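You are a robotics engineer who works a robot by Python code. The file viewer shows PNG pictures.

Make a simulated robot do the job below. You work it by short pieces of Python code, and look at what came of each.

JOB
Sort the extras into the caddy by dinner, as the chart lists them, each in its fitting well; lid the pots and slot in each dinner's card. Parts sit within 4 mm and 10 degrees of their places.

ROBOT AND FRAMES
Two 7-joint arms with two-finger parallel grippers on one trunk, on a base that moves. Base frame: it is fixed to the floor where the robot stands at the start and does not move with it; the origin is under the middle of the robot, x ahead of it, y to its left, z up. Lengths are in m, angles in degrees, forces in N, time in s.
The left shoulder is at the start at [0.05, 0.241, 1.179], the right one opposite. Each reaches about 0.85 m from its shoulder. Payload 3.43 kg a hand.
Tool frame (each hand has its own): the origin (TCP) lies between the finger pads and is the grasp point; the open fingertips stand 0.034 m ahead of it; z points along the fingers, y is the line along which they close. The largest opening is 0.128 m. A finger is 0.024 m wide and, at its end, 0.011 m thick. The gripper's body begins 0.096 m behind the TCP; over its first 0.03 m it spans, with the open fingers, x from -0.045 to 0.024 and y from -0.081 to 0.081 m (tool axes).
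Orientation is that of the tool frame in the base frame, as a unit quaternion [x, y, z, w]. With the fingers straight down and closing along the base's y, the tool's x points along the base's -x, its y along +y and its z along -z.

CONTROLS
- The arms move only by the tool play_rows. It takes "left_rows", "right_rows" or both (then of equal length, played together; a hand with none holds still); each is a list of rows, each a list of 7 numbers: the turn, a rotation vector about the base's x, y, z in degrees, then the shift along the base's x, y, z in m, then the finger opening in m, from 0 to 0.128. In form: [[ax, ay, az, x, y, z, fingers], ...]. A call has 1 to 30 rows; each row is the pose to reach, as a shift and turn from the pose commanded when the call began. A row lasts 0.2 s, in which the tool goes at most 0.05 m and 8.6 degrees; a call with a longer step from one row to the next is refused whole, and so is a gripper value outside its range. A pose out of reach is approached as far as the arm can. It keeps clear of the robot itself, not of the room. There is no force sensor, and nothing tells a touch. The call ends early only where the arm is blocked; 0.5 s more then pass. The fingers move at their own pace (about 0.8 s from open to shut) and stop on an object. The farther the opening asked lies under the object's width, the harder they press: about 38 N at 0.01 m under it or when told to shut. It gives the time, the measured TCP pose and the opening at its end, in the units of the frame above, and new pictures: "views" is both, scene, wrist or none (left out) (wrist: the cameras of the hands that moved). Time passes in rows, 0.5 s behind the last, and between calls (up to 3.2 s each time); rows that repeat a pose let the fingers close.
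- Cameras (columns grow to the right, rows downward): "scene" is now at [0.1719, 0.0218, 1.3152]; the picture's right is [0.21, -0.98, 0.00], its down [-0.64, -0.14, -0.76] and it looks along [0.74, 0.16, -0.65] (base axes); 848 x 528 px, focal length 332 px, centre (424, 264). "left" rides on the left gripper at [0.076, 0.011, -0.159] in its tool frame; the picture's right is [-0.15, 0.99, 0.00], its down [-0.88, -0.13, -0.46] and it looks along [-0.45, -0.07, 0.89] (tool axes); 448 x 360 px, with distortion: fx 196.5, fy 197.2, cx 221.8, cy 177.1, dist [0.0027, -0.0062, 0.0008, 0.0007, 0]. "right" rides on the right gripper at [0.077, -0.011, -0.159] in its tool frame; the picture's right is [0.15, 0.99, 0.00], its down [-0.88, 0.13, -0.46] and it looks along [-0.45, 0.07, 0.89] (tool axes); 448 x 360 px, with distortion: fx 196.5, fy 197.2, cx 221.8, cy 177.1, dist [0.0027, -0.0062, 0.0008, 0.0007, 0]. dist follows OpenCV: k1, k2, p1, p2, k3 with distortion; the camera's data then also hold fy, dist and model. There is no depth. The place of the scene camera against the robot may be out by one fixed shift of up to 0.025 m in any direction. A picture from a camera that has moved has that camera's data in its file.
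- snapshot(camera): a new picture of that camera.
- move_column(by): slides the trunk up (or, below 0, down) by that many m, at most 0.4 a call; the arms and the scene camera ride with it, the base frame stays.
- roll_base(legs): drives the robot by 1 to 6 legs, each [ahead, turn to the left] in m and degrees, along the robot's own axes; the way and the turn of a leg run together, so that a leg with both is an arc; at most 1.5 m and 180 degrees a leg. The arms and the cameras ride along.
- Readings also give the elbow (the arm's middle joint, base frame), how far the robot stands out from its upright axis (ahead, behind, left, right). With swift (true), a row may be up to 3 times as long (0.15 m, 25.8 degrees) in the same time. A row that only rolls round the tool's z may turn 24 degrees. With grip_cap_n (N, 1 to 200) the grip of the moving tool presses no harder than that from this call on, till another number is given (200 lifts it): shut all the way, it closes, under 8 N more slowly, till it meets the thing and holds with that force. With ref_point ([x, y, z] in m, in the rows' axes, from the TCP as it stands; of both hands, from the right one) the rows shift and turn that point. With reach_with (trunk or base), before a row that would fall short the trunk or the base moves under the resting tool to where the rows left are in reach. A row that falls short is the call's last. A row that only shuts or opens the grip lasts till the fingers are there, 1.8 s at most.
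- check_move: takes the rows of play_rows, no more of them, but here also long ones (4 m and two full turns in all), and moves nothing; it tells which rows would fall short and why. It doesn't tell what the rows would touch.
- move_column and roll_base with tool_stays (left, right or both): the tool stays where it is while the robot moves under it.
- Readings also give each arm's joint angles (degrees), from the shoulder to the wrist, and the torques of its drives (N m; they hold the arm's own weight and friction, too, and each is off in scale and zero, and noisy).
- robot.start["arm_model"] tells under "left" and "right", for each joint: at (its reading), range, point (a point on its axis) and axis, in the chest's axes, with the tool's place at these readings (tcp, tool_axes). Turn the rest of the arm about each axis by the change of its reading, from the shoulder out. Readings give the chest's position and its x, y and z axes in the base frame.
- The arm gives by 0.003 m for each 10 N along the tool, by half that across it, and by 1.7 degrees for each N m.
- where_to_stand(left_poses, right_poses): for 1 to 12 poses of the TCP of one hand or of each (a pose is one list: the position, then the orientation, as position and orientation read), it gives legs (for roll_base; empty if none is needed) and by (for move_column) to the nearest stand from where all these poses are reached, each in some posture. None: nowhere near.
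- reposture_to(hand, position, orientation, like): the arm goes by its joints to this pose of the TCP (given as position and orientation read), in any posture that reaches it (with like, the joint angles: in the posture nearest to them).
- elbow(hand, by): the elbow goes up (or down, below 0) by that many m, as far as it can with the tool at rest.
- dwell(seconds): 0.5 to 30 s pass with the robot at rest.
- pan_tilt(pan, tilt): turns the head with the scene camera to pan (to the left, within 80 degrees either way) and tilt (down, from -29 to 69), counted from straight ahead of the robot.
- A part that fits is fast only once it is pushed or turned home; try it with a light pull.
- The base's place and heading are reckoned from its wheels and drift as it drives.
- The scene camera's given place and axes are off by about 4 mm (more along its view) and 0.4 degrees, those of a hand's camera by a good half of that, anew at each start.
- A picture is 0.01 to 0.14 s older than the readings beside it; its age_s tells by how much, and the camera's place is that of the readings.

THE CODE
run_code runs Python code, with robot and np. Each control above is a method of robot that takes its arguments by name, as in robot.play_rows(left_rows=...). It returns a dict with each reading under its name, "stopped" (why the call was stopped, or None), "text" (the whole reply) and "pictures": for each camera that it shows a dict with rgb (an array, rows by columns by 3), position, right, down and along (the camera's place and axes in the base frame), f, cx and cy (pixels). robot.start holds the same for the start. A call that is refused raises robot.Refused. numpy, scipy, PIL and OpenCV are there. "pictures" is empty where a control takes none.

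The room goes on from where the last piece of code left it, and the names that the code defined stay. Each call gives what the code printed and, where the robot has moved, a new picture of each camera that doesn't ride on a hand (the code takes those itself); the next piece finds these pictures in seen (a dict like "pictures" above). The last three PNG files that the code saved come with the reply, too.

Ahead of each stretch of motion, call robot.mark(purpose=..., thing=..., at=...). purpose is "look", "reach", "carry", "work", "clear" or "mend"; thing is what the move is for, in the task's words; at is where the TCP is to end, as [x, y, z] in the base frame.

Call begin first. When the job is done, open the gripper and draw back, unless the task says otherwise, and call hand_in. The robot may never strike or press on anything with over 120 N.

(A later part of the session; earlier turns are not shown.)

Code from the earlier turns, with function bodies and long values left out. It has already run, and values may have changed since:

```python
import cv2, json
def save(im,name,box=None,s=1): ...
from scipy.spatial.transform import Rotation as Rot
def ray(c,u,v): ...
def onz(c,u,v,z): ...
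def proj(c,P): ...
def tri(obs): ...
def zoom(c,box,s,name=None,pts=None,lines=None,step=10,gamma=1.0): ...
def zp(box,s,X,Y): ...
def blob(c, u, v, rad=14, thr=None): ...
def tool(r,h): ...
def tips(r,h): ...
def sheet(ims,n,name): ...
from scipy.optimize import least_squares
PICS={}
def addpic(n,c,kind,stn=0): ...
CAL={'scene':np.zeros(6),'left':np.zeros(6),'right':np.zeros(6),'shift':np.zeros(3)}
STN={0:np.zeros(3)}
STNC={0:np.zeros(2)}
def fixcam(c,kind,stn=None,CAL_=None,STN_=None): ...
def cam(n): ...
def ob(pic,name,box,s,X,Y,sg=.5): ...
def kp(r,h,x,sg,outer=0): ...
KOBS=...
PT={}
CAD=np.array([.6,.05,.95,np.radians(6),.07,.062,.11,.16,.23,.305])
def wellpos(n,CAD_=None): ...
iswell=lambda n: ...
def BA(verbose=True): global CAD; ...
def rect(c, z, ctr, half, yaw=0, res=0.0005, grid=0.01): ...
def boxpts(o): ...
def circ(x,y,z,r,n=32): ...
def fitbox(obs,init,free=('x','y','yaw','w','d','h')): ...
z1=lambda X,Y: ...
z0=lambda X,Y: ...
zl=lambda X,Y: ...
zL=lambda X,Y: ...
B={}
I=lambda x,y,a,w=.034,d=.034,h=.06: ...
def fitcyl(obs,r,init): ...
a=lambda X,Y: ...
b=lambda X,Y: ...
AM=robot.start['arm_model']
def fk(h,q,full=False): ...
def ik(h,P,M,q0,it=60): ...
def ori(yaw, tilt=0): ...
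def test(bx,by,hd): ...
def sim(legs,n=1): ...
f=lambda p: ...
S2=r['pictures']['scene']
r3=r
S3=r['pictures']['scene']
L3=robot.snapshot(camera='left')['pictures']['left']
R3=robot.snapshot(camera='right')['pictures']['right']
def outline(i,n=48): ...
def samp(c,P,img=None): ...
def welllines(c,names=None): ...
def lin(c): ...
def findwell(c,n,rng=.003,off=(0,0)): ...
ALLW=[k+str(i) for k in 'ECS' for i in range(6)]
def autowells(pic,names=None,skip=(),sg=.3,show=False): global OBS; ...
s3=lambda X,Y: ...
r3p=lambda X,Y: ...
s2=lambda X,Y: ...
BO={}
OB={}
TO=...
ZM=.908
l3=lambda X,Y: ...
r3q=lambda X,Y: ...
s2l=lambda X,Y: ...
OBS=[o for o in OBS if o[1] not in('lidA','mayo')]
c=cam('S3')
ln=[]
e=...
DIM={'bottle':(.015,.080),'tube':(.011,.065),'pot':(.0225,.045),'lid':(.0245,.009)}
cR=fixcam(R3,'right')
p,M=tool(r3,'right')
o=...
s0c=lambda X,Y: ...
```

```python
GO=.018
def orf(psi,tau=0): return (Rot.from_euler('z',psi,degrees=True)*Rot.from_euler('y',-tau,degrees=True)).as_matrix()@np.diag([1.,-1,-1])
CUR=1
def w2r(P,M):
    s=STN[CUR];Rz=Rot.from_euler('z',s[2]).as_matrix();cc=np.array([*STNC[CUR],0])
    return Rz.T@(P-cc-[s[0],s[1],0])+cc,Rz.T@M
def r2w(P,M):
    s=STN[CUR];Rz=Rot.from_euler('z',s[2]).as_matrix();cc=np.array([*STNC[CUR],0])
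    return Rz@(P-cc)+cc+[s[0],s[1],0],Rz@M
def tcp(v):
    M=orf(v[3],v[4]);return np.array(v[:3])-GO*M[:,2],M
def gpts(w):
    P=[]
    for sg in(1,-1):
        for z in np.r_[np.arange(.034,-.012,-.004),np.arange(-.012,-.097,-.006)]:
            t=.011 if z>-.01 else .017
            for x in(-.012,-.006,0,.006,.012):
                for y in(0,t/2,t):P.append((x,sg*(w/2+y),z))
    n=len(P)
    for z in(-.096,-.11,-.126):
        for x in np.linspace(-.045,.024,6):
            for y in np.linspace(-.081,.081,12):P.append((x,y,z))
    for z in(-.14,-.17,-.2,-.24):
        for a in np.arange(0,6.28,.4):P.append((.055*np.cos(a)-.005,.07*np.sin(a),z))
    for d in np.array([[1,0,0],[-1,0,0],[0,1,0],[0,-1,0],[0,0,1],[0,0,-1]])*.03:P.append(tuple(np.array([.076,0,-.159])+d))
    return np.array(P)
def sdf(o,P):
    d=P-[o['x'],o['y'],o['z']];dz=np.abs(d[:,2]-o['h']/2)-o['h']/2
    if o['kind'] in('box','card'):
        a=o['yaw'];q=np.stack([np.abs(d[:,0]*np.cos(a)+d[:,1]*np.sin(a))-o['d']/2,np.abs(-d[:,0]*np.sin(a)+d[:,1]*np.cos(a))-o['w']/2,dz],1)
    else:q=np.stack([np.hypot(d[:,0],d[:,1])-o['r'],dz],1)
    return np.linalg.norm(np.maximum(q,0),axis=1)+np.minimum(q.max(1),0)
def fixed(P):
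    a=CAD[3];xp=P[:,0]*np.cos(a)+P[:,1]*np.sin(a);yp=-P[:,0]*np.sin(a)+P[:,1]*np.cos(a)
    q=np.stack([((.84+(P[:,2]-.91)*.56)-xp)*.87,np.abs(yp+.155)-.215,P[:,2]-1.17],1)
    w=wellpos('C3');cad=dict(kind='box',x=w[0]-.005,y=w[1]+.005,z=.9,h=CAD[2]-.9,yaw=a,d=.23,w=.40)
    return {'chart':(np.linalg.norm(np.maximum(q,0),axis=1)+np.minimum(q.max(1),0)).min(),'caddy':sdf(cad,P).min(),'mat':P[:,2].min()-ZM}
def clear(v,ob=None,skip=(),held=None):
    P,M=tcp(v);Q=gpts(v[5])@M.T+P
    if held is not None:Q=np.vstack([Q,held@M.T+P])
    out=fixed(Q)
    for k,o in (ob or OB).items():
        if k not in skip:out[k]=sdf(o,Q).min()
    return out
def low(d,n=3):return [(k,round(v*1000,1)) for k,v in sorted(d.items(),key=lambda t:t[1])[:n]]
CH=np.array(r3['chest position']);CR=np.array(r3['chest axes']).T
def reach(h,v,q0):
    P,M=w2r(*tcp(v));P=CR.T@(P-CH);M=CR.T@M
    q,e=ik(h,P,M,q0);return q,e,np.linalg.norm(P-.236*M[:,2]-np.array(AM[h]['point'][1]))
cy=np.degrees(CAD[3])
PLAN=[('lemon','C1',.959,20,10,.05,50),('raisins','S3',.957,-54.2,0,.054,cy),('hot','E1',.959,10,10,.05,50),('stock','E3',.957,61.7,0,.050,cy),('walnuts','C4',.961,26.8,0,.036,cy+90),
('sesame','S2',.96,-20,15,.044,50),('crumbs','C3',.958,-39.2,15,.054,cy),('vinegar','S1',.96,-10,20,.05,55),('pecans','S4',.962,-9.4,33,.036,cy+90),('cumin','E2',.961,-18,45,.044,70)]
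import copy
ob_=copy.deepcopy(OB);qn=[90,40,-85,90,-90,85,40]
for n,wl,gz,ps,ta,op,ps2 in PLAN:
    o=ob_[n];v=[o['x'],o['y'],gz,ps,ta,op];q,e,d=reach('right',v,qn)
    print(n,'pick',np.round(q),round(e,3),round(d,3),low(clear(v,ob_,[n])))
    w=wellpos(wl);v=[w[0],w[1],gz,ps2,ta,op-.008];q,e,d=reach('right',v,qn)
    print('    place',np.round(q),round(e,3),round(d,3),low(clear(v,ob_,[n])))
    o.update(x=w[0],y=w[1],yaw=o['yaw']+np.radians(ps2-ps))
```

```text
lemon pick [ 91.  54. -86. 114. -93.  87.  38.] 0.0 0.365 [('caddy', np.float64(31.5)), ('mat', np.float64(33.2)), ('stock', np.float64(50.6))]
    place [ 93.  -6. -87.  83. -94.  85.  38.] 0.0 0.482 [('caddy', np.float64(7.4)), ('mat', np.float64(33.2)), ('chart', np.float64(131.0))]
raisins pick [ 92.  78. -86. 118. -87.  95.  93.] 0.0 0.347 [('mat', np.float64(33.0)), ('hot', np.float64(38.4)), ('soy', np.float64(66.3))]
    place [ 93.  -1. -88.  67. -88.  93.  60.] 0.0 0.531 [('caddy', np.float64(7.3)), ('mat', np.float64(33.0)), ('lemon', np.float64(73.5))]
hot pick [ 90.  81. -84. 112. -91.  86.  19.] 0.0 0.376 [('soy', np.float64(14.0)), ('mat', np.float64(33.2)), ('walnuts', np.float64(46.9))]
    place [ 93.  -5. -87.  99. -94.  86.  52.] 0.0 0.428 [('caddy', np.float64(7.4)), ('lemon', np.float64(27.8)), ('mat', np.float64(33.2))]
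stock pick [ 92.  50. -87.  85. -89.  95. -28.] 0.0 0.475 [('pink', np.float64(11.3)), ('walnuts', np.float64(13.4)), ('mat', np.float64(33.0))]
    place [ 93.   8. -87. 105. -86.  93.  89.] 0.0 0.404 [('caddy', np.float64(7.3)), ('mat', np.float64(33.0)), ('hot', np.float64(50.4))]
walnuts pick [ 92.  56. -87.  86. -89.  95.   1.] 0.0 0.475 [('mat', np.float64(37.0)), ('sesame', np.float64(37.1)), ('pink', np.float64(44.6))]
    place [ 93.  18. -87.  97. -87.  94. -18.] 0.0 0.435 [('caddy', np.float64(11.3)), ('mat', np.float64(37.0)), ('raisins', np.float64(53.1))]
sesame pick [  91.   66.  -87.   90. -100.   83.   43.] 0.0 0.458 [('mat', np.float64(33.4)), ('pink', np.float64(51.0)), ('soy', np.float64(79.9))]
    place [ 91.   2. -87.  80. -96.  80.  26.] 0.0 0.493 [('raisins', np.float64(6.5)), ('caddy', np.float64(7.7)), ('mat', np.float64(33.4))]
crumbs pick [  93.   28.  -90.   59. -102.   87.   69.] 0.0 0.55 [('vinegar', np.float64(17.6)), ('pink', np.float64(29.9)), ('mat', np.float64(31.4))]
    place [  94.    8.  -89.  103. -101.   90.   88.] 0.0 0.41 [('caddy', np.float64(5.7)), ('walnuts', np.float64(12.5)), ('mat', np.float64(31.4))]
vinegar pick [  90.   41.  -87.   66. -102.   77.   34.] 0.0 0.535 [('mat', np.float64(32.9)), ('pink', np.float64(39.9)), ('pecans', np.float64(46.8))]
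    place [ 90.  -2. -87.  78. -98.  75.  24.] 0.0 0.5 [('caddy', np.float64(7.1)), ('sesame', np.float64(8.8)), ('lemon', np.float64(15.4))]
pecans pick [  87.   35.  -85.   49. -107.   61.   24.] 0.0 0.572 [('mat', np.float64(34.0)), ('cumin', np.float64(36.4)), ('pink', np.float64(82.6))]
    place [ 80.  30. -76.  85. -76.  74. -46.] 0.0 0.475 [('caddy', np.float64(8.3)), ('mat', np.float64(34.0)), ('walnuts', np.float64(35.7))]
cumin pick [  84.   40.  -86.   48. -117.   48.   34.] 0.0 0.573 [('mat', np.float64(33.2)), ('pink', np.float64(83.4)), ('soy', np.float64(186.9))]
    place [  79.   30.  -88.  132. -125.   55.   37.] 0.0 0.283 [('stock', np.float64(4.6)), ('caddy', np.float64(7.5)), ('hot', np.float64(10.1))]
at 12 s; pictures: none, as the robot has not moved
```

```python
LAST=r3;V={'right':None,'left':None};CMD={h:tool(r3,h) for h in V};LOG=[]
def pose2v(P,M,w,near=0):
    z=M[:,2];y=-M[:,1];psi=np.degrees(np.arctan2(-y[0],y[1]));psi+=360*np.round((near-psi)/360)
    tau=np.degrees(np.arctan2(z[0]*np.cos(np.radians(psi))+z[1]*np.sin(np.radians(psi)),-z[2]))
    return np.array([*(P+GO*z),psi,tau,w])
V['right']=pose2v(*r2w(*CMD['right']),.128,180);V['left']=pose2v(*r2w(*CMD['left']),.128,-180)
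def prof(n):
    w=np.minimum(np.minimum(np.arange(n)+.6,np.arange(n)[::-1]+.6),2.2);return np.cumsum(w)/w.sum()
def build(v0,segs):
    # segs: (target, top speed m/row, rows of overlap with the segment before)
    parts=[];end=0;prev=np.array(v0,float)
    for tg,sp,ov in segs:
        tg=np.array(tg,float);d=tg-prev;ang=np.hypot(d[3],d[4]);L=np.linalg.norm(d[:3]);n=1
        while True:
            m=np.diff(np.r_[0,prof(n)]).max()
            if m*L<=sp and m*ang<=8.3:break
            n+=1
        s=max(0,end-ov);parts.append((s,n,d));end=max(end,s+n);prev=tg
    out=np.tile(np.array(v0,float),(end,1))
    for s,n,d in parts:
        f=np.ones(end);f[:s]=0;f[s:s+n]=prof(n);out+=f[:,None]*d
    return out
def rows(h,vs):
    P0,M0=CMD[h];R_=[]
    for v in vs:
        P,M=w2r(*tcp(v));R_.append([*map(float,np.degrees(Rot.from_matrix(M@M0.T).as_rotvec())),*map(float,P-P0),float(np.clip(v[5],0,.128))])
    return R_
def pathclear(vs,v0,skip=(),held=None,ob=None):
    vs=np.vstack([v0,vs]);best={}
    for a,b in zip(vs[:-1],vs[1:]):
        for t in(.33,.66,1):
            for k,x in clear(a+(b-a)*t,ob,skip,held).items():best[k]=min(best.get(k,9),x)
    return best
def low(d,n=4):return [(k,round(float(v)*1000,1)) for k,v in sorted(d.items(),key=lambda t:t[1])[:n]]
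def play(h,vs,views='none',**kw):
    global LAST
    r=robot.play_rows(**{h+'_rows':rows(h,vs)},views=views,**kw);LAST=r
    if r['stopped']:
        print('STOPPED',r['stopped']);CMD[h]=tool(r,h);V[h]=pose2v(*r2w(*CMD[h]),vs[-1][5],vs[-1][3]);raise RuntimeError(r['text'])
    CMD[h]=w2r(*tcp(vs[-1]));V[h]=np.array(vs[-1]);P,M=tool(r,h)
    e=(P-CMD[h][0])*1000;a=np.degrees(Rot.from_matrix(M@CMD[h][1].T).as_rotvec());LOG.append((h,V[h].copy(),e,a))
    print(h,len(vs),'rows; err mm',np.round(e,1),'deg',np.round(a,2),'w',r[h+'_width'],'q',np.round(r[h+'_joint angles']),'chest',r['chest position'])
    return r
def chk(h,vs):
    r=robot.check_move(**{h+'_rows':rows(h,vs)});return r['text']
def mark(purpose,thing,v): robot.mark(purpose=purpose,thing=thing,at=[round(float(x),4) for x in w2r(*tcp(v))[0]])
o=OB['lemon'];tg=[o['x'],o['y'],1.03,70,0,.052]
vs=build(V['right'],[(tg,.04,0)]);print(V,len(vs),low(pathclear(vs,V['right'])));print(chk('right',vs))
mark('reach','lemon juice',tg);r=play('right',vs,'both')
R4=r['pictures']['right'];S4=r['pictures']['scene'];r4=r
save(R4,'r.png',s=3)
```

```text
{'right': array([  0.7041,  -0.1984,   1.1851, 178.0738,   0.0021,   0.128 ]), 'left': array([   0.6415,    0.1564,    1.1321, -182.0407,    0.0022,    0.128 ])} 16 [('lemon', 28.2), ('stock', 72.4), ('caddy', 90.1), ('mat', 106.0)]
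every row is in reach
right 16 rows; err mm [-0.5  0.3 -1.2] deg [0.28 0.2  0.09] w 0.0569 q [ 120.   44. -110.  101.  -69.   87.  -19.] chest [0.269, -0.1278, 1.1782]
at 16 s; pictures: scene, r.png
```

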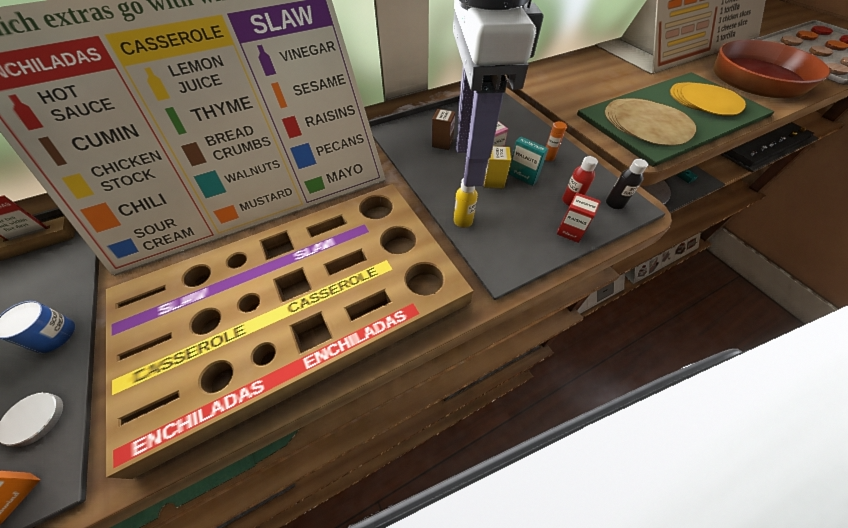

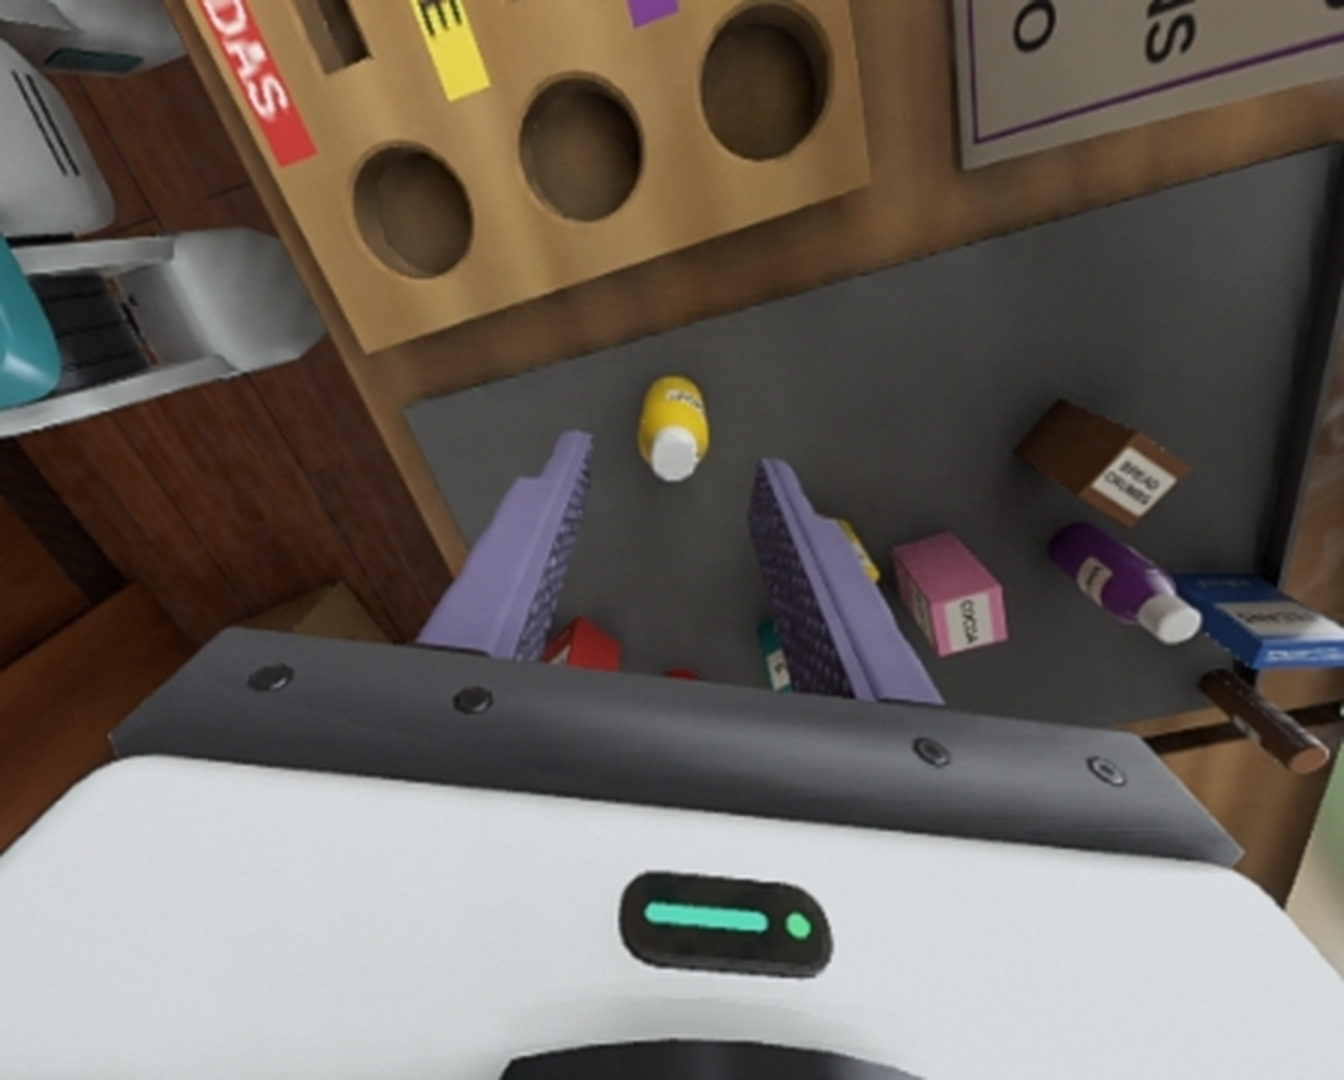

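```python
PROF={'bottle':[(0,.015),(.055,.015),(.066,.0095),(.080,.0095)],'tube':[(0,.011),(.065,.011)],'pot':[(0,.0225),(.045,.0225)],'lid':[(0,.0245),(.009,.0245)]}
def opose(o):
    M=Rot.from_euler('z',o['yaw']).as_matrix()
    if 'rx' in o:M=Rot.from_rotvec([o['rx'],o['ry'],0]).as_matrix()@M
    return np.array([o['x'],o['y'],o['z']]),M
def edges(o,c):
    # visible outline polylines in the part's own frame
    P,M=opose(o);e=M.T@(np.array(c['position'])-P);out=[]
    if o['kind'] in('box','card'):
        s=np.array([o['d'],o['w'],o['h']])/2;e=e-[0,0,s[2]]
        for ax in range(3):
            i,j=[k for k in range(3) if k!=ax]
            for a in(1,-1):
                for b in(1,-1):
                    if a*e[i]>s[i] or b*e[j]>s[j]:
                        t=np.linspace(-1,1,max(3,int(s[ax]*2/.003)));Q=np.zeros((len(t),3));Q[:,ax]=t*s[ax];Q[:,i]=a*s[i];Q[:,j]=b*s[j];out.append(Q+[0,0,s[2]])
    else:
        pr=PROF[o['kind']];a0=np.arctan2(e[1],e[0]);D=np.hypot(e[0],e[1])
        out.append(circ(0,0,pr[-1][0],pr[-1][1],28))
        for (za,ra),(zb,rb) in zip(pr[:-1],pr[1:]):
            if abs(ra-rb)<.003 and D>ra*1.2:
                for sg in(1,-1):
                    a=a0+sg*np.arccos(ra/D);t=np.linspace(0,1,max(3,int((zb-za)/.004)));rr=ra+(rb-ra)*t
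                    out.append(np.stack([rr*np.cos(a),rr*np.sin(a),za+(zb-za)*t],1))
        if D>pr[0][1]*1.2:
            t=a0+np.linspace(-1,1,15)*np.arccos(pr[0][1]/D);out.append(np.stack([pr[0][1]*np.cos(t),pr[0][1]*np.sin(t),0*t],1))
    return out
def olines(o,c):
    P,M=opose(o);return [proj(c,Q@M.T+P) for Q in edges(o,c)]
def view(c,o,half=45,s=7,extra=[],lines=True,gamma=1.):
    u,v=proj(c,[o['x'],o['y'],o['z']+o['h']/2])[0].astype(int)
    return zoom(c,(u-half,v-half,u+half,v+half),s,lines=(olines(o,c) if lines else [])+list(extra),gamma=gamma)
addpic('R4',R4,'right',1);addpic('S4',S4,'scene',1)
c=cam('R4')
sheet([view(c,OB['lemon'],30,10),view(cam('S3'),OB['lemon'],30,10),view(c,OB['crumbs'],37,8),view(c,OB['vinegar'],37,8),view(c,OB['pink'],37,8),view(c,OB['cumin'],37,8)],3,'a.png')
zoom(c,(90,0,310,125),6,'b.png',lines=welllines(c,['E5','C5','S5','E4']))
for n in('E5','C5'):w,ds,e=findwell(c,n);print(n,(w-wellpos(n))*1000,ds,e)
for n in('E5','C5','E3','S1','E0'):w,ds,e=findwell(cam('S4'),n);print(n,(w-wellpos(n))*1000,ds,e)
for n in('E5','C5','E3','S1','E0'):w,ds,e=findwell(cam('S3'),n);print(n,(w-wellpos(n))*1000,ds,e)
print(S3['position'],S4['position'],r4['text'])
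```

```text
E5 [-1.9709 -1.5713  0.    ] -0.00013268680532731105 0.00040930836386626307
C5 [-2.0906 -1.2328  0.    ] -7.947428358209629e-05 0.0004414181338433937
E5 [-0.0072 -0.1121  0.    ] 0.00029094943487148575 0.000611643862759908
C5 [-0.3325  0.123   0.    ] 0.0002114191744261955 0.0005541578937883088
E3 [-0.2633  0.4527  0.    ] 0.0004824991898442491 0.0006486810577359763
S1 [0.2613 0.2155 0.    ] 0.0009607588149009521 0.0005373069617533433
E0 [-0.1501 -0.4018  0.    ] 0.00021705046876866713 0.00026121635230055525
E5 [ 0.0394 -0.1258  0.    ] 0.00021121008695049013 0.0005797514887495339
C5 [ 0.0054 -0.159   0.    ] 0.0003680503637793404 0.0005162994573379888
E3 [-0.2107  0.3407  0.    ] 0.0004817320065539331 0.0006483372517469229
S1 [0.308  0.0869 0.    ] 0.000843523701021152 0.0005928123980517216
E0 [-0.1696 -0.1167  0.    ] 0.00021356461799424474 0.00026990984475668787
[ 0.4195 -0.1664  1.2931] [ 0.4195 -0.1664  1.2925] clock: 15.8
left_position: [0.6418, 0.1555, 1.1501]
left_orientation: [0.019, 1.0, 0.001, 0.0]
left_width: 0.1281
left_joint angles: [-14.1, 130.6, 34.6, 110.8, -48.1, 88.9, -142.0]
left_joint torques: [6.66, 6.08, 4.77, -3.78, -0.09, -0.03, 0.01]
left_elbow: [0.4022, 0.3364, 1.3763]
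right_position: [0.7155, -0.3604, 1.0468]
right_orientation: [0.819, 0.573, 0.0, -0.003]
right_width: 0.0569
right_joint angles: [119.7, 44.2, -110.1, 101.0, -69.1, 87.4, -19.4]
right_joint torques: [11.35, -2.1, 6.5, -2.4, 0.12, -0.06, 0.09]
right_elbow: [0.5091, -0.5816, 1.2886]
right joints allow a turn about the tool's z of: [200.0, -150.0]
trunk travel left (down, up): [-0.35, 0.051]
robot x, y, heading: [0.2663, -0.1244, -2.0]
stands out: [0.524, 0.28, 0.544, 0.514]
chest position: [0.269, -0.1278, 1.1782]
chest axes: [[0.9993, -0.0364, 0.0], [0.0364, 0.9993, 0.0], [0.0, 0.0, 1.0]]
head pan, tilt: [-21.9, 54.0]
at 16 s; pictures: a.png, b.png
```

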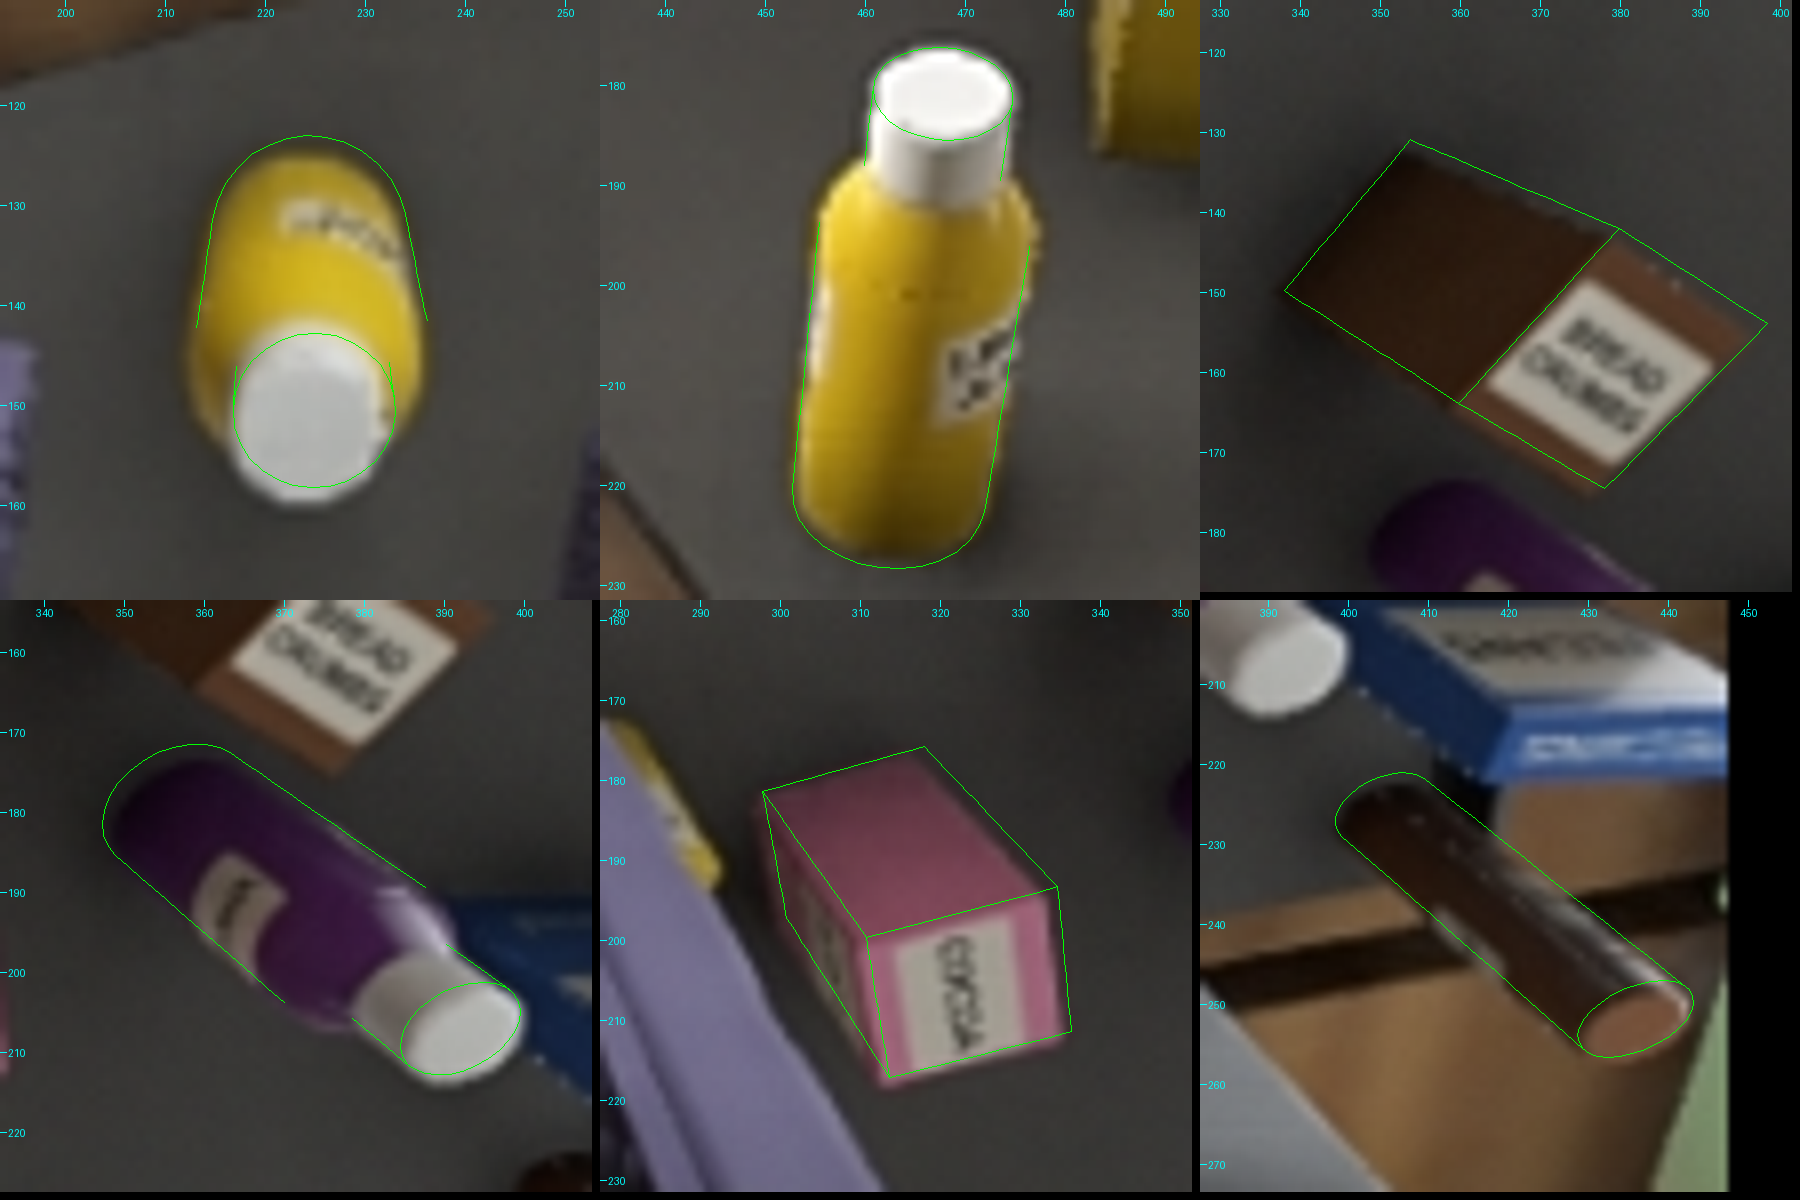

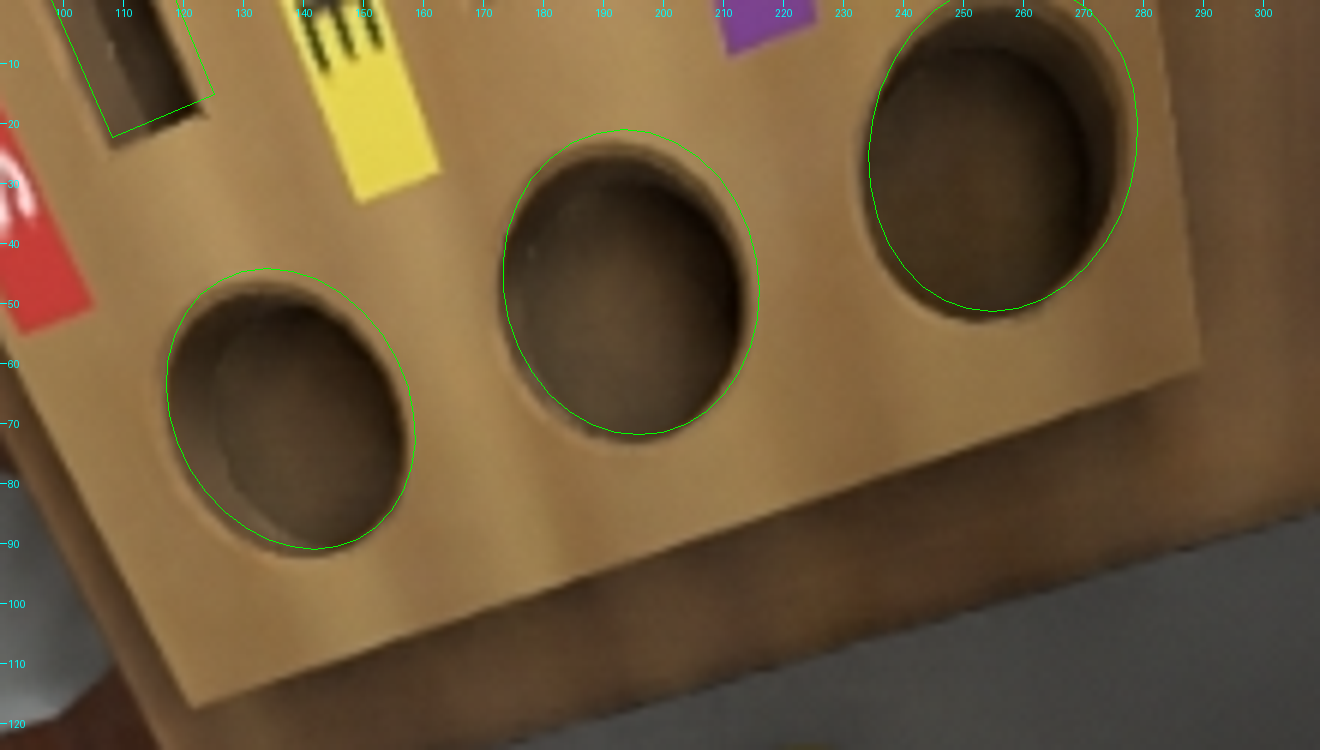

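```python
R4b=robot.snapshot(camera='right')['pictures']['right']
print(R4['position'],R4b['position'],R4['along'],R4b['along'],R4['age_s'],R4b['age_s'])
addpic('R4',R4b,'right',1)
for n in('E5','C5'):w,ds,e=findwell(cam('R4'),n);print(n,(w-wellpos(n))*1000,ds,e)
PN={}
def cam(n):
    c,k,s=PICS[n];return jig(fixcam(c,k,s),k,PN.get(n))
def jig(c,k,e):
    if e is None:return c
    M=np.array([c['right'],c['down'],c['along']]).T;Q=Rot.from_rotvec(e[3:]).as_matrix()
    piv=c['position']+(M@np.array([0,-.006,.176]) if k!='scene' else 0)
    d=dict(c);M=Q@M;d.update(position=Q@(c['position']-piv)+piv+e[:3],right=M[:,0],down=M[:,1],along=M[:,2]);return d
def BA(verbose=True):
    global CAD
    names=sorted({o[1] for o in OBS if not iswell(o[1])});names=[n for n in names if sum(o[1]==n for o in OBS)>1]
    for n in names:
        if n not in PT: PT[n]=tri([(cam(o[0]),o[2],o[3]) for o in OBS if o[1]==n])[0]
    use=[o for o in OBS if iswell(o[1]) or o[1] in names]
    pics=sorted({o[0] for o in use}|{o[0] for o in KOBS});sts=[s for s in STN if s]
    x0=np.concatenate([CAL['scene'],CAL['left'],CAL['right'],CAL['shift'],CAD]+[STN[s] for s in sts]+[PN.get(p,np.zeros(6)) for p in pics]+[PT[n] for n in names])
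    alln=ALLW+names;grp={p:[o for o in use if o[0]==p] for p in pics}
    G={p:(np.array([alln.index(o[1]) for o in g],int),np.array([o[2:4] for o in g]).reshape(-1,2),np.array([o[4] for o in g])[:,None]) for p,g in grp.items()}
    KG={p:[o for o in KOBS if o[0]==p] for p in pics}
    def un(x):
        C={'scene':x[:6],'left':x[6:12],'right':x[12:18],'shift':x[18:21]};q=x[21:31];S={0:np.zeros(3)};i=31
        for s in sts:S[s]=x[i:i+3];i+=3
        N={}
        for p in pics:N[p]=x[i:i+6];i+=6
        return C,q,S,N,x[i:].reshape(-1,3)
    a=np.radians;cache={}
    def res(x):
        C,q,S,N,P=un(x);A=np.vstack([[wellpos(n,q) for n in ALLW],P]);r=[]
        for p in pics:
            c,k,s=PICS[p];key=(p,C[k].tobytes(),C['shift'].tobytes(),S[s].tobytes(),N[p].tobytes())
            if key not in cache:
                if len(cache)>3000:cache.clear()
                kk=[(proj(fixcam(c,k,None,C,S),o[1])[0]-o[2:4])/o[4] for o in KG[p]]
                cache[key]=(jig(fixcam(c,k,s,C,S),k,N[p]),kk)
            cc,kk=cache[key];i,uv,sg=G[p]
            if len(i):r.append(((proj(cc,A[i])-uv)/sg).ravel())
            r+=kk
        r+=[C['scene']/[.004,.004,.01,a(.4),a(.4),a(.4)],C['left']/[.0025,.0025,.006,a(.25),a(.25),a(.25)],C['right']/[.0025,.0025,.006,a(.25),a(.25),a(.25)],C['shift']/.012]
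        r+=[S[s]/[.01,.01,a(1.)] for s in sts]+[N[p]/[.0004,.0004,.0004,a(.08),a(.08),a(.08)] for p in pics]
        return np.concatenate(r)
    sol=least_squares(res,x0,x_scale=.002,loss='soft_l1',f_scale=2,max_nfev=12)
    C,q,S,N,P=un(sol.x);CAL.update(C);CAD=q;STN.update(S);PN.update(N);PT.update(zip(names,P))
    r=res(sol.x);sd=np.sqrt(np.diag(np.linalg.inv(sol.jac.T@sol.jac)))
    if verbose:
        for k in CAL: print(k,CAL[k][:3]*1000,np.degrees(CAL[k][3:]))
        print('CAD',CAD,'yaw',np.degrees(CAD[3]),'sd',sd[21:25]);print(STN);print('rms',np.sqrt(np.mean(r**2)))
        print('wells in robot frame',[w2r(wellpos(n),np.eye(3))[0] for n in('E0','S5')])
        for p in pics[-12:]:print(' ',p,np.round(PN[p][:3]*1000,1),np.round(np.degrees(PN[p][3:]),2),end=';')
        print()
autowells('R4',['E5','C5','S5'],sg=.4);autowells('S4')
c=PICS['R4'][0]
for n,uv in dict(lemon=(223.8,152.3),vinegar=(391.8,208.0),cumin=(435.8,252.3)).items():OBS.append(('R4',n,*uv,.5));TO[n].append(('R4',uv))
OBS.append(('R4','cfr',*zp((90,0),6,194,709),.6));OBS.append(('R3','cfr',*zp((160,30),6,79,88),.5));OBS.append(('S3','cfr',*zp((90,170),3.5,1341,421),.5))
BA()
c=cam('R4')
sheet([view(c,OB['lemon'],30,10),view(c,OB['crumbs'],37,8),view(c,OB['vinegar'],37,8)],3,'a.png')
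```

```text
[ 0.7303 -0.2855  1.2075] [ 0.7303 -0.2855  1.2075] [-0.0935 -0.4432 -0.8916] [-0.0935 -0.4432 -0.8916] 0.023 0.023
E5 [-1.9057 -1.6426  0.    ] -0.00019114501085576316 0.0003908028047903088
C5 [-2.0778 -1.2133  0.    ] -9.096665792658957e-05 0.00042698159524966043
scene [ 3.0928 -0.4324 -3.4945] [-0.3955  0.0189  0.1228]
left [ 0.1957 -1.7404  8.4031] [-0.195  -0.1048 -0.0809]
right [-1.5985 -0.9445 -0.1394] [-0.0931 -0.1122 -0.0548]
shift [-2.2149  7.3873 -6.2027] []
CAD [0.5988 0.0601 0.9337 0.0938 0.0737 0.0636 0.1133 0.1668 0.2384 0.3165] yaw 5.375288096203415 sd [0.0007 0.0005 0.0007 0.0017]
{0: array([0., 0., 0.]), 1: array([0.0007, 0.0002, 0.0022])}
rms 0.417403459288335
wells in robot frame [array([0.5985, 0.0592, 0.9337]), array([ 0.7743, -0.2424,  0.9337])]
  L0 [ 0. -0.  0.] [-0.01 -0.01 -0.  ];  L3 [0.  0.  0.1] [-0.   -0.01 -0.  ];  R0 [0.2 0.1 0.2] [ 0.   -0.08  0.03];  R3 [-0.4  0.1 -0.3] [-0.02  0.06  0.02];  R4 [ 0.3  0.3 -0. ] [ 0.   -0.03 -0.04];  S0 [-0.  -0.2 -0.1] [-0.02  0.04 -0.01];  S1 [-0.1  0.1 -0. ] [0.   0.02 0.01];  S2 [-0.2  0.1  0.1] [-0.03 -0.01 -0.02];  S3 [ 0.1 -0.2 -0. ] [-0.05  0.01 -0.04];  S4 [-0.  -0.2  0.1] [-0.05  0.01 -0.05];
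at 16 s; pictures: a.png
```

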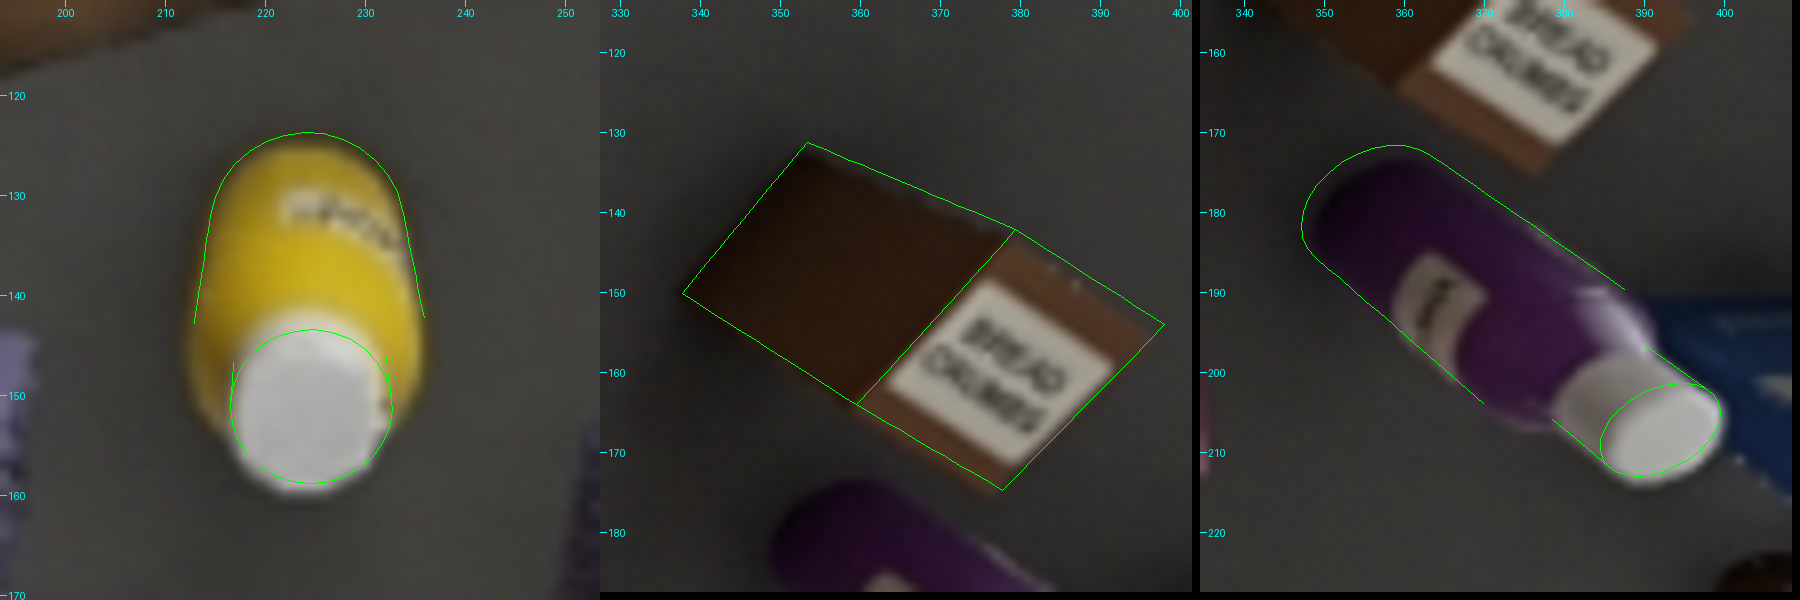

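```python
PROF['bottle']=[(0.001,.014),(.006,.0147),(.055,.0147),(.066,.0095),(.080,.0095)]
GRIP={}
def gripboxes(r,h):
    P,M=r2w(*tool(r,h));w=r[h+'_width'];out=[]
    for sg in(1,-1):
        out+=[((-.013,min(sg*w/2,sg*(w/2+.011)),-.01),(.013,max(sg*w/2,sg*(w/2+.011)),.035)),((-.014,min(sg*w/2,sg*(w/2+.018)),-.1),(.014,max(sg*w/2,sg*(w/2+.018)),-.008))]
    out+=[((-.047,-.083,-.126),(.026,.083,-.094))]
    return [(P,M,np.array(a),np.array(b)) for a,b in out]
def hitbox(o,Q,P,M,lo,hi,eps=.004):
    o=M.T@(o-P);Q=(Q-P)@M;d=Q-o;L=np.linalg.norm(d,axis=1);d=d/L[:,None];d[np.abs(d)<1e-9]=1e-9
    t1=(lo-o)/d;t2=(hi-o)/d;tn=np.minimum(t1,t2).max(1);tf=np.maximum(t1,t2).min(1)
    return (tn<tf)&(tf>0)&(tn<L+eps)
def obox(o,m=.001):
    P,M=opose(o);a,b=(o['d']/2,o['w']/2) if 'd' in o else (o['r'],o['r'])
    return P,M,np.array([-a-m,-b-m,0]),np.array([a+m,b+m,o['h']+m])
def fitobj(name,pics,free=('x','y'),prior=None,o=None,rng=2.5,its=3,zmin=None,quiet=False):
    o=dict(o or OB[name]);free=[f for f in free if f!='yaw' or 'd' in o]
    if 'rx' in free:o.setdefault('rx',0.);o.setdefault('ry',0.)
    p0=np.array([o[f] for f in free]);pr=np.array([(prior or {}).get(f,{'yaw':.1,'rx':.03,'ry':.03}.get(f,.005)) for f in free])
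    cs={p:cam(p) for p in pics};ims={p:((cs[p]['rgb']/255.)**1.6).astype(np.float32) for p in pics}
    for it in range(its):
        data=[];P,M=opose(o)
        for p in pics:
            c=cs[p];t=np.arange(-rng,rng+.01,.2)
            occ=[obox(b) for k,b in SNAP.get(p,OB).items() if k!=name]+GRIP.get(p,[])
            for Q in edges(o,c):
                W=Q@M.T+P;uv=proj(c,W);T=np.gradient(uv,axis=0);T/=np.linalg.norm(T,axis=1)[:,None]+1e-9;N=T[:,::-1]*[1,-1]
                ok=np.ones(len(Q),bool)
                if not np.allclose(Q[0],Q[-1]):ok[[0,-1]]=False
                for b in occ:ok&=~hitbox(np.array(c['position']),W,*b)
                if zmin is not None:ok&=W[:,2]>zmin
                H,Wd=c['rgb'].shape[:2];ok&=(uv[:,0]>4)&(uv[:,0]<Wd-5)&(uv[:,1]>4)&(uv[:,1]<H-5)
                if not ok.any():continue
                Q,uv,N=Q[ok],uv[ok],N[ok];X=(uv[:,None]+N[:,None]*t[None,:,None]).astype(np.float32)
                g=cv2.remap(ims[p],X[...,0],X[...,1],cv2.INTER_CUBIC);g=cv2.GaussianBlur(g,(0,0),sigmaX=2,sigmaY=.01,borderType=cv2.BORDER_REPLICATE)
                G=np.linalg.norm(np.diff(g,axis=1),axis=2)/.2;k=G.argmax(1);gm=G.max(1)
                wt=np.clip(gm/.04,0,1)*(k>1)*(k<len(t)-3)
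                data.append((c,Q,uv+N*(t[k]+.1)[:,None],N,wt))
        def res(x):
            o.update(zip(free,x));P,M=opose(o)
            return np.concatenate([wt*((proj(c,Q@M.T+P)-tg)*N).sum(1)/.5 for c,Q,tg,N,wt in data]+[2*(x-p0)/pr])
        s=least_squares(res,[o[f] for f in free],x_scale=pr,loss='cauchy',f_scale=1.5);res(s.x)
    n=sum((d[4]>.3).sum() for d in data)
    if not quiet:print(name,'n',n,'med px',round(np.median(np.abs(s.fun[np.abs(s.fun)>0]))*.5,2),{f:round(float((o[f]-a)*(57.3 if f in('yaw','rx','ry') else 1000)),1) for f,a in zip(free,p0)})
    return o
SNAP={}
def reg(n,r,h,kind=None):
    c=r['pictures'][kind or h];addpic(n,c,kind or h,CUR);GRIP[n]=gripboxes(r,'left')+gripboxes(r,'right');SNAP[n]=copy.deepcopy(OB)
for n in('S3','R3','L3'):GRIP[n]=gripboxes(r3,'left')+gripboxes(r3,'right')
for n in('S4','R4'):GRIP[n]=gripboxes(r4,'right')
RIGHT=['lemon','raisins','hot','stock','walnuts','sesame','crumbs','vinegar','pecans','cumin','pink','soy']
for k in RIGHT:OB[k]=fitobj(k,['S3','R3','R4','S2'],('x','y','yaw'))
for n in PICS:SNAP[n]=copy.deepcopy(OB)
sheet([view(cam(p),OB[k],32,5) for p in('S3','R3','R4') for k in('lemon','raisins','hot','stock','walnuts','crumbs')],6,'a.png')
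```

```text
lemon n 263 med px 0.21 {'x': -0.8, 'y': -0.8}
raisins n 297 med px 0.74 {'x': -2.1, 'y': 0.4, 'yaw': -0.7}
hot n 159 med px 0.37 {'x': -1.1, 'y': -0.8}
stock n 300 med px 0.21 {'x': -1.9, 'y': -0.0, 'yaw': -0.3}
walnuts n 237 med px 0.82 {'x': -2.0, 'y': 5.0, 'yaw': 6.2}
sesame n 202 med px 0.25 {'x': -1.4, 'y': -0.8}
crumbs n 260 med px 0.26 {'x': -1.5, 'y': -0.8, 'yaw': -0.0}
vinegar n 186 med px 0.36 {'x': 1.1, 'y': -1.7}
pecans n 146 med px 0.36 {'x': -1.8, 'y': -0.7, 'yaw': -2.2}
cumin n 175 med px 0.44 {'x': -0.2, 'y': -2.4}
pink n 298 med px 0.2 {'x': -1.3, 'y': -1.0, 'yaw': -0.4}
soy n 164 med px 0.4 {'x': -0.8, 'y': -2.3}
at 16 s; pictures: a.png
```

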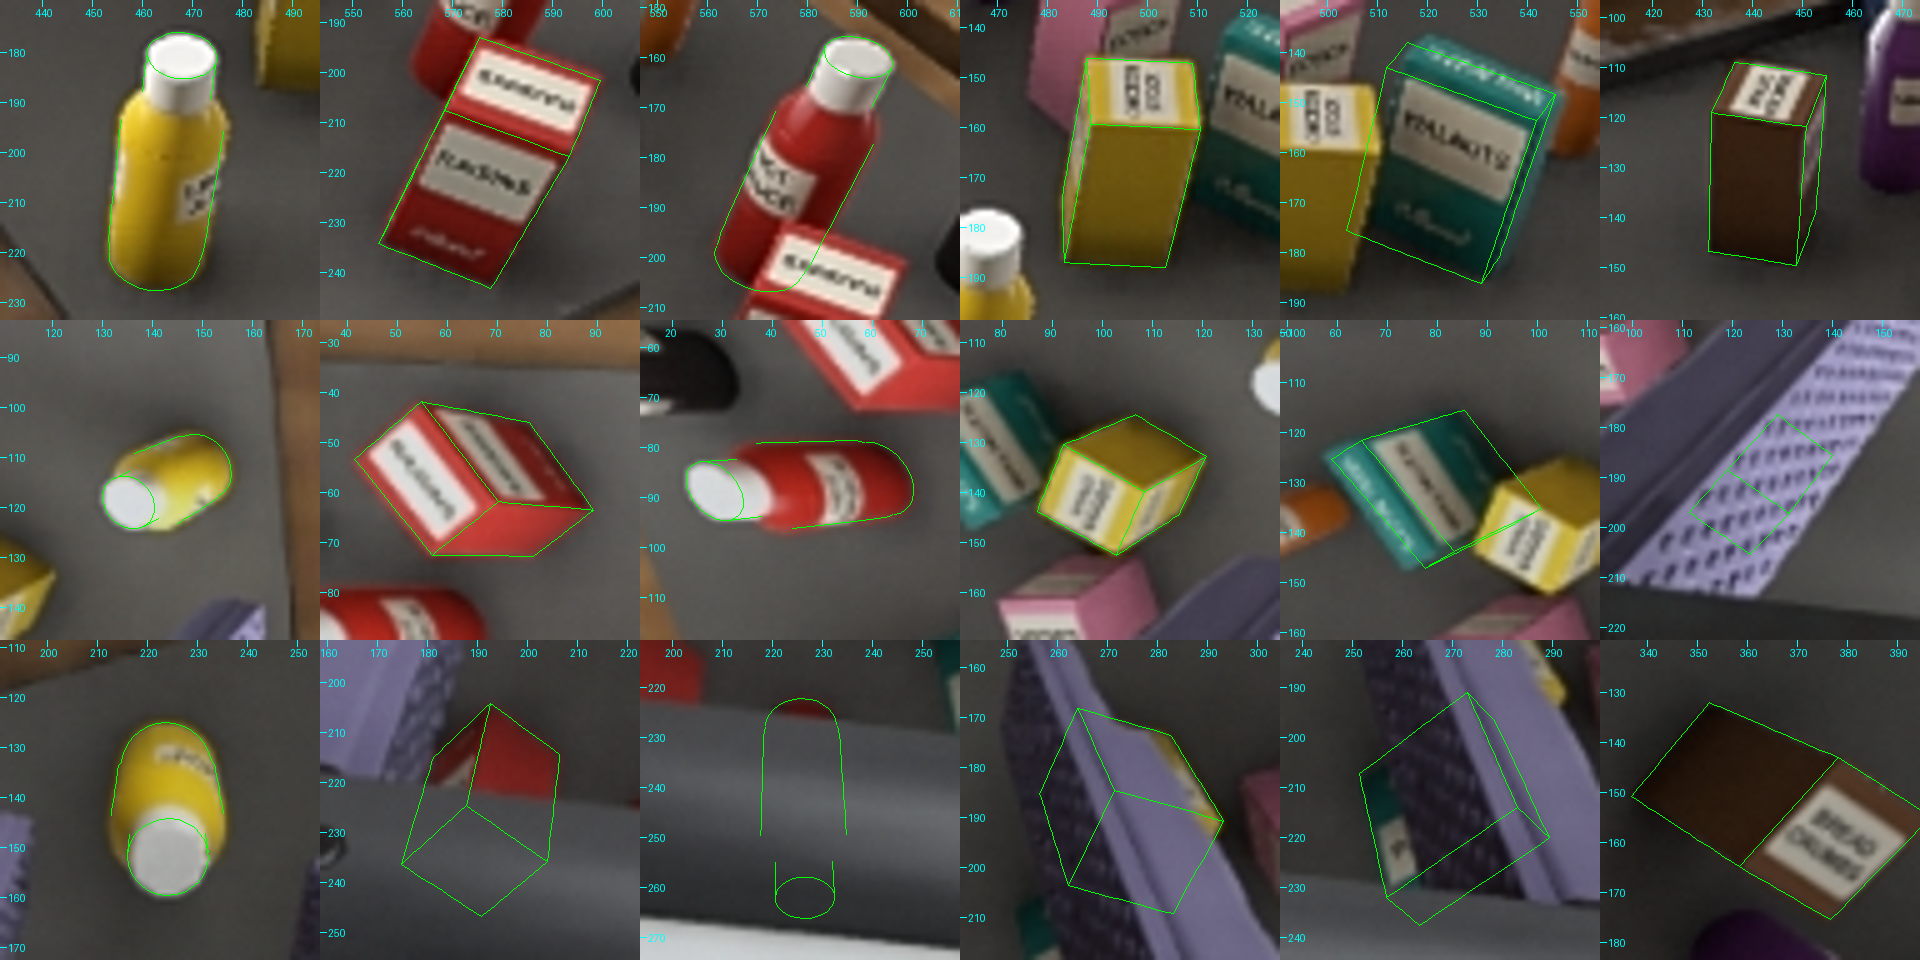

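```python
import inspect
def fitobj(name,pics,free=('x','y'),prior=None,o=None,rng=2.5,its=3,zmin=None,quiet=False,near=1.3):
    o=dict(o or OB[name]);free=[f for f in free if f!='yaw' or 'd' in o]
    if 'rx' in free:o.setdefault('rx',0.);o.setdefault('ry',0.)
    p0=np.array([o[f] for f in free]);pr=np.array([(prior or {}).get(f,{'yaw':.1,'rx':.03,'ry':.03}.get(f,.005)) for f in free])
    cs={p:cam(p) for p in pics};ims={p:((cs[p]['rgb']/255.)**1.6).astype(np.float32) for p in pics}
    for it in range(its):
        data=[];P,M=opose(o)
        for p in pics:
            c=cs[p];t=np.arange(-rng,rng+.01,.2);tm=t[:-1]+.1
            occ=[obox(b) for k,b in SNAP.get(p,OB).items() if k!=name]+GRIP.get(p,[])
            for Q in edges(o,c):
                W=Q@M.T+P;uv=proj(c,W);T=np.gradient(uv,axis=0);T/=np.linalg.norm(T,axis=1)[:,None]+1e-9;N=T[:,::-1]*[1,-1]
                ok=np.ones(len(Q),bool)
                if not np.allclose(Q[0],Q[-1]):ok[[0,-1]]=False
                for b in occ:ok&=~hitbox(np.array(c['position']),W,*b)
                if zmin is not None:ok&=W[:,2]>zmin
                H,Wd=c['rgb'].shape[:2];ok&=(uv[:,0]>4)&(uv[:,0]<Wd-5)&(uv[:,1]>4)&(uv[:,1]<H-5)
                if not ok.any():continue
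                Q,uv,N=Q[ok],uv[ok],N[ok];X=(uv[:,None]+N[:,None]*t[None,:,None]).astype(np.float32)
                g=cv2.remap(ims[p],X[...,0],X[...,1],cv2.INTER_CUBIC);g=cv2.GaussianBlur(g,(0,0),sigmaX=2,sigmaY=.01,borderType=cv2.BORDER_REPLICATE)
                G=np.linalg.norm(np.diff(g,axis=1),axis=2)/.2
                pk=np.zeros_like(G,bool);pk[:,2:-2]=(G[:,2:-2]>=G[:,1:-3])&(G[:,2:-2]>=G[:,3:-1])
                sc=np.minimum(G,.07)*pk*np.exp(-tm**2/(2*near**2));k=sc.argmax(1);gm=G[np.arange(len(k)),k]
                wt=np.clip(gm/.04,0,1)*(sc.max(1)>0)
                data.append((c,Q,uv+N*tm[k][:,None],N,wt))
        def res(x):
            o.update(zip(free,x));P,M=opose(o)
            return np.concatenate([wt*((proj(c,Q@M.T+P)-tg)*N).sum(1)/.5 for c,Q,tg,N,wt in data]+[2*(x-p0)/pr])
        s=least_squares(res,[o[f] for f in free],x_scale=pr,loss='cauchy',f_scale=1.2);res(s.x)
    n=sum((d[4]>.3).sum() for d in data)
    if not quiet:print(name,'n',n,'med px',round(np.median(np.abs(s.fun[np.abs(s.fun)>0]))*.5,2),{f:round(float((o[f]-a)*(57.3 if f in('yaw','rx','ry') else 1000)),1) for f,a in zip(free,p0)})
    return o
OB['walnuts'].update(x=.7657,y=-.503,yaw=np.radians(-63.2))
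for k in RIGHT:OB[k]=fitobj(k,['S3','R3','R4','S2'],('x','y','yaw'))
sheet([view(cam(p),OB[k],32,5) for p in('S3','R3','R4') for k in('walnuts','raisins','sesame','vinegar','pecans','cumin')],6,'a.png')
rs=np.random.RandomState(0);rg=np.array(AM['left']['range']);o=OB['mayo']
vL=np.array([o['x'],o['y'],1.10,0,0,.128])
for i in range(14):
    q,e,d=reach('left',vL,rs.uniform(rg[:,0],rg[:,1]))
    if e<1e-3:print(np.round(q),np.round(fk('left',q,True)[2][3],2))
w=wellpos('S5')
for i in range(14):
    q,e,d=reach('left',[w[0],w[1],.955,-30,0,.06],rs.uniform(rg[:,0],rg[:,1]))
    if e<1e-3:print('S5',np.round(q),np.round(fk('left',q,True)[2][3],2))
```

```text
lemon n 264 med px 0.21 {'x': -0.0, 'y': -0.1}
raisins n 321 med px 0.41 {'x': 0.7, 'y': -0.7, 'yaw': 1.0}
hot n 164 med px 0.4 {'x': 0.1, 'y': -0.0}
stock n 302 med px 0.2 {'x': 0.0, 'y': -0.1, 'yaw': 0.4}
walnuts n 279 med px 0.22 {'x': 0.0, 'y': 0.1, 'yaw': 0.1}
sesame n 203 med px 0.39 {'x': 0.1, 'y': -0.4}
crumbs n 270 med px 0.2 {'x': 0.1, 'y': -0.0, 'yaw': -0.7}
vinegar n 198 med px 0.3 {'x': -0.0, 'y': -0.0}
pecans n 148 med px 0.2 {'x': 0.5, 'y': -0.3, 'yaw': 0.4}
cumin n 182 med px 0.39 {'x': 0.2, 'y': 0.1}
pink n 307 med px 0.2 {'x': -0.0, 'y': 0.0, 'yaw': -0.0}
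soy n 164 med px 0.4 {'x': -0.1, 'y': -0.0}
[  99.    7.   65.   93. -101. -113.   78.] [0.35 0.3  0.05]
[  99.    7.   65.   93. -101. -113.   78.] [0.35 0.3  0.05]
[  99.    7.   65.   93.   79.  113. -102.] [0.35 0.3  0.05]
S5 [ 102.  -13. -106.   50.  -70.   84.   32.] [0.34 0.15 0.06]
at 16 s; pictures: a.png
```

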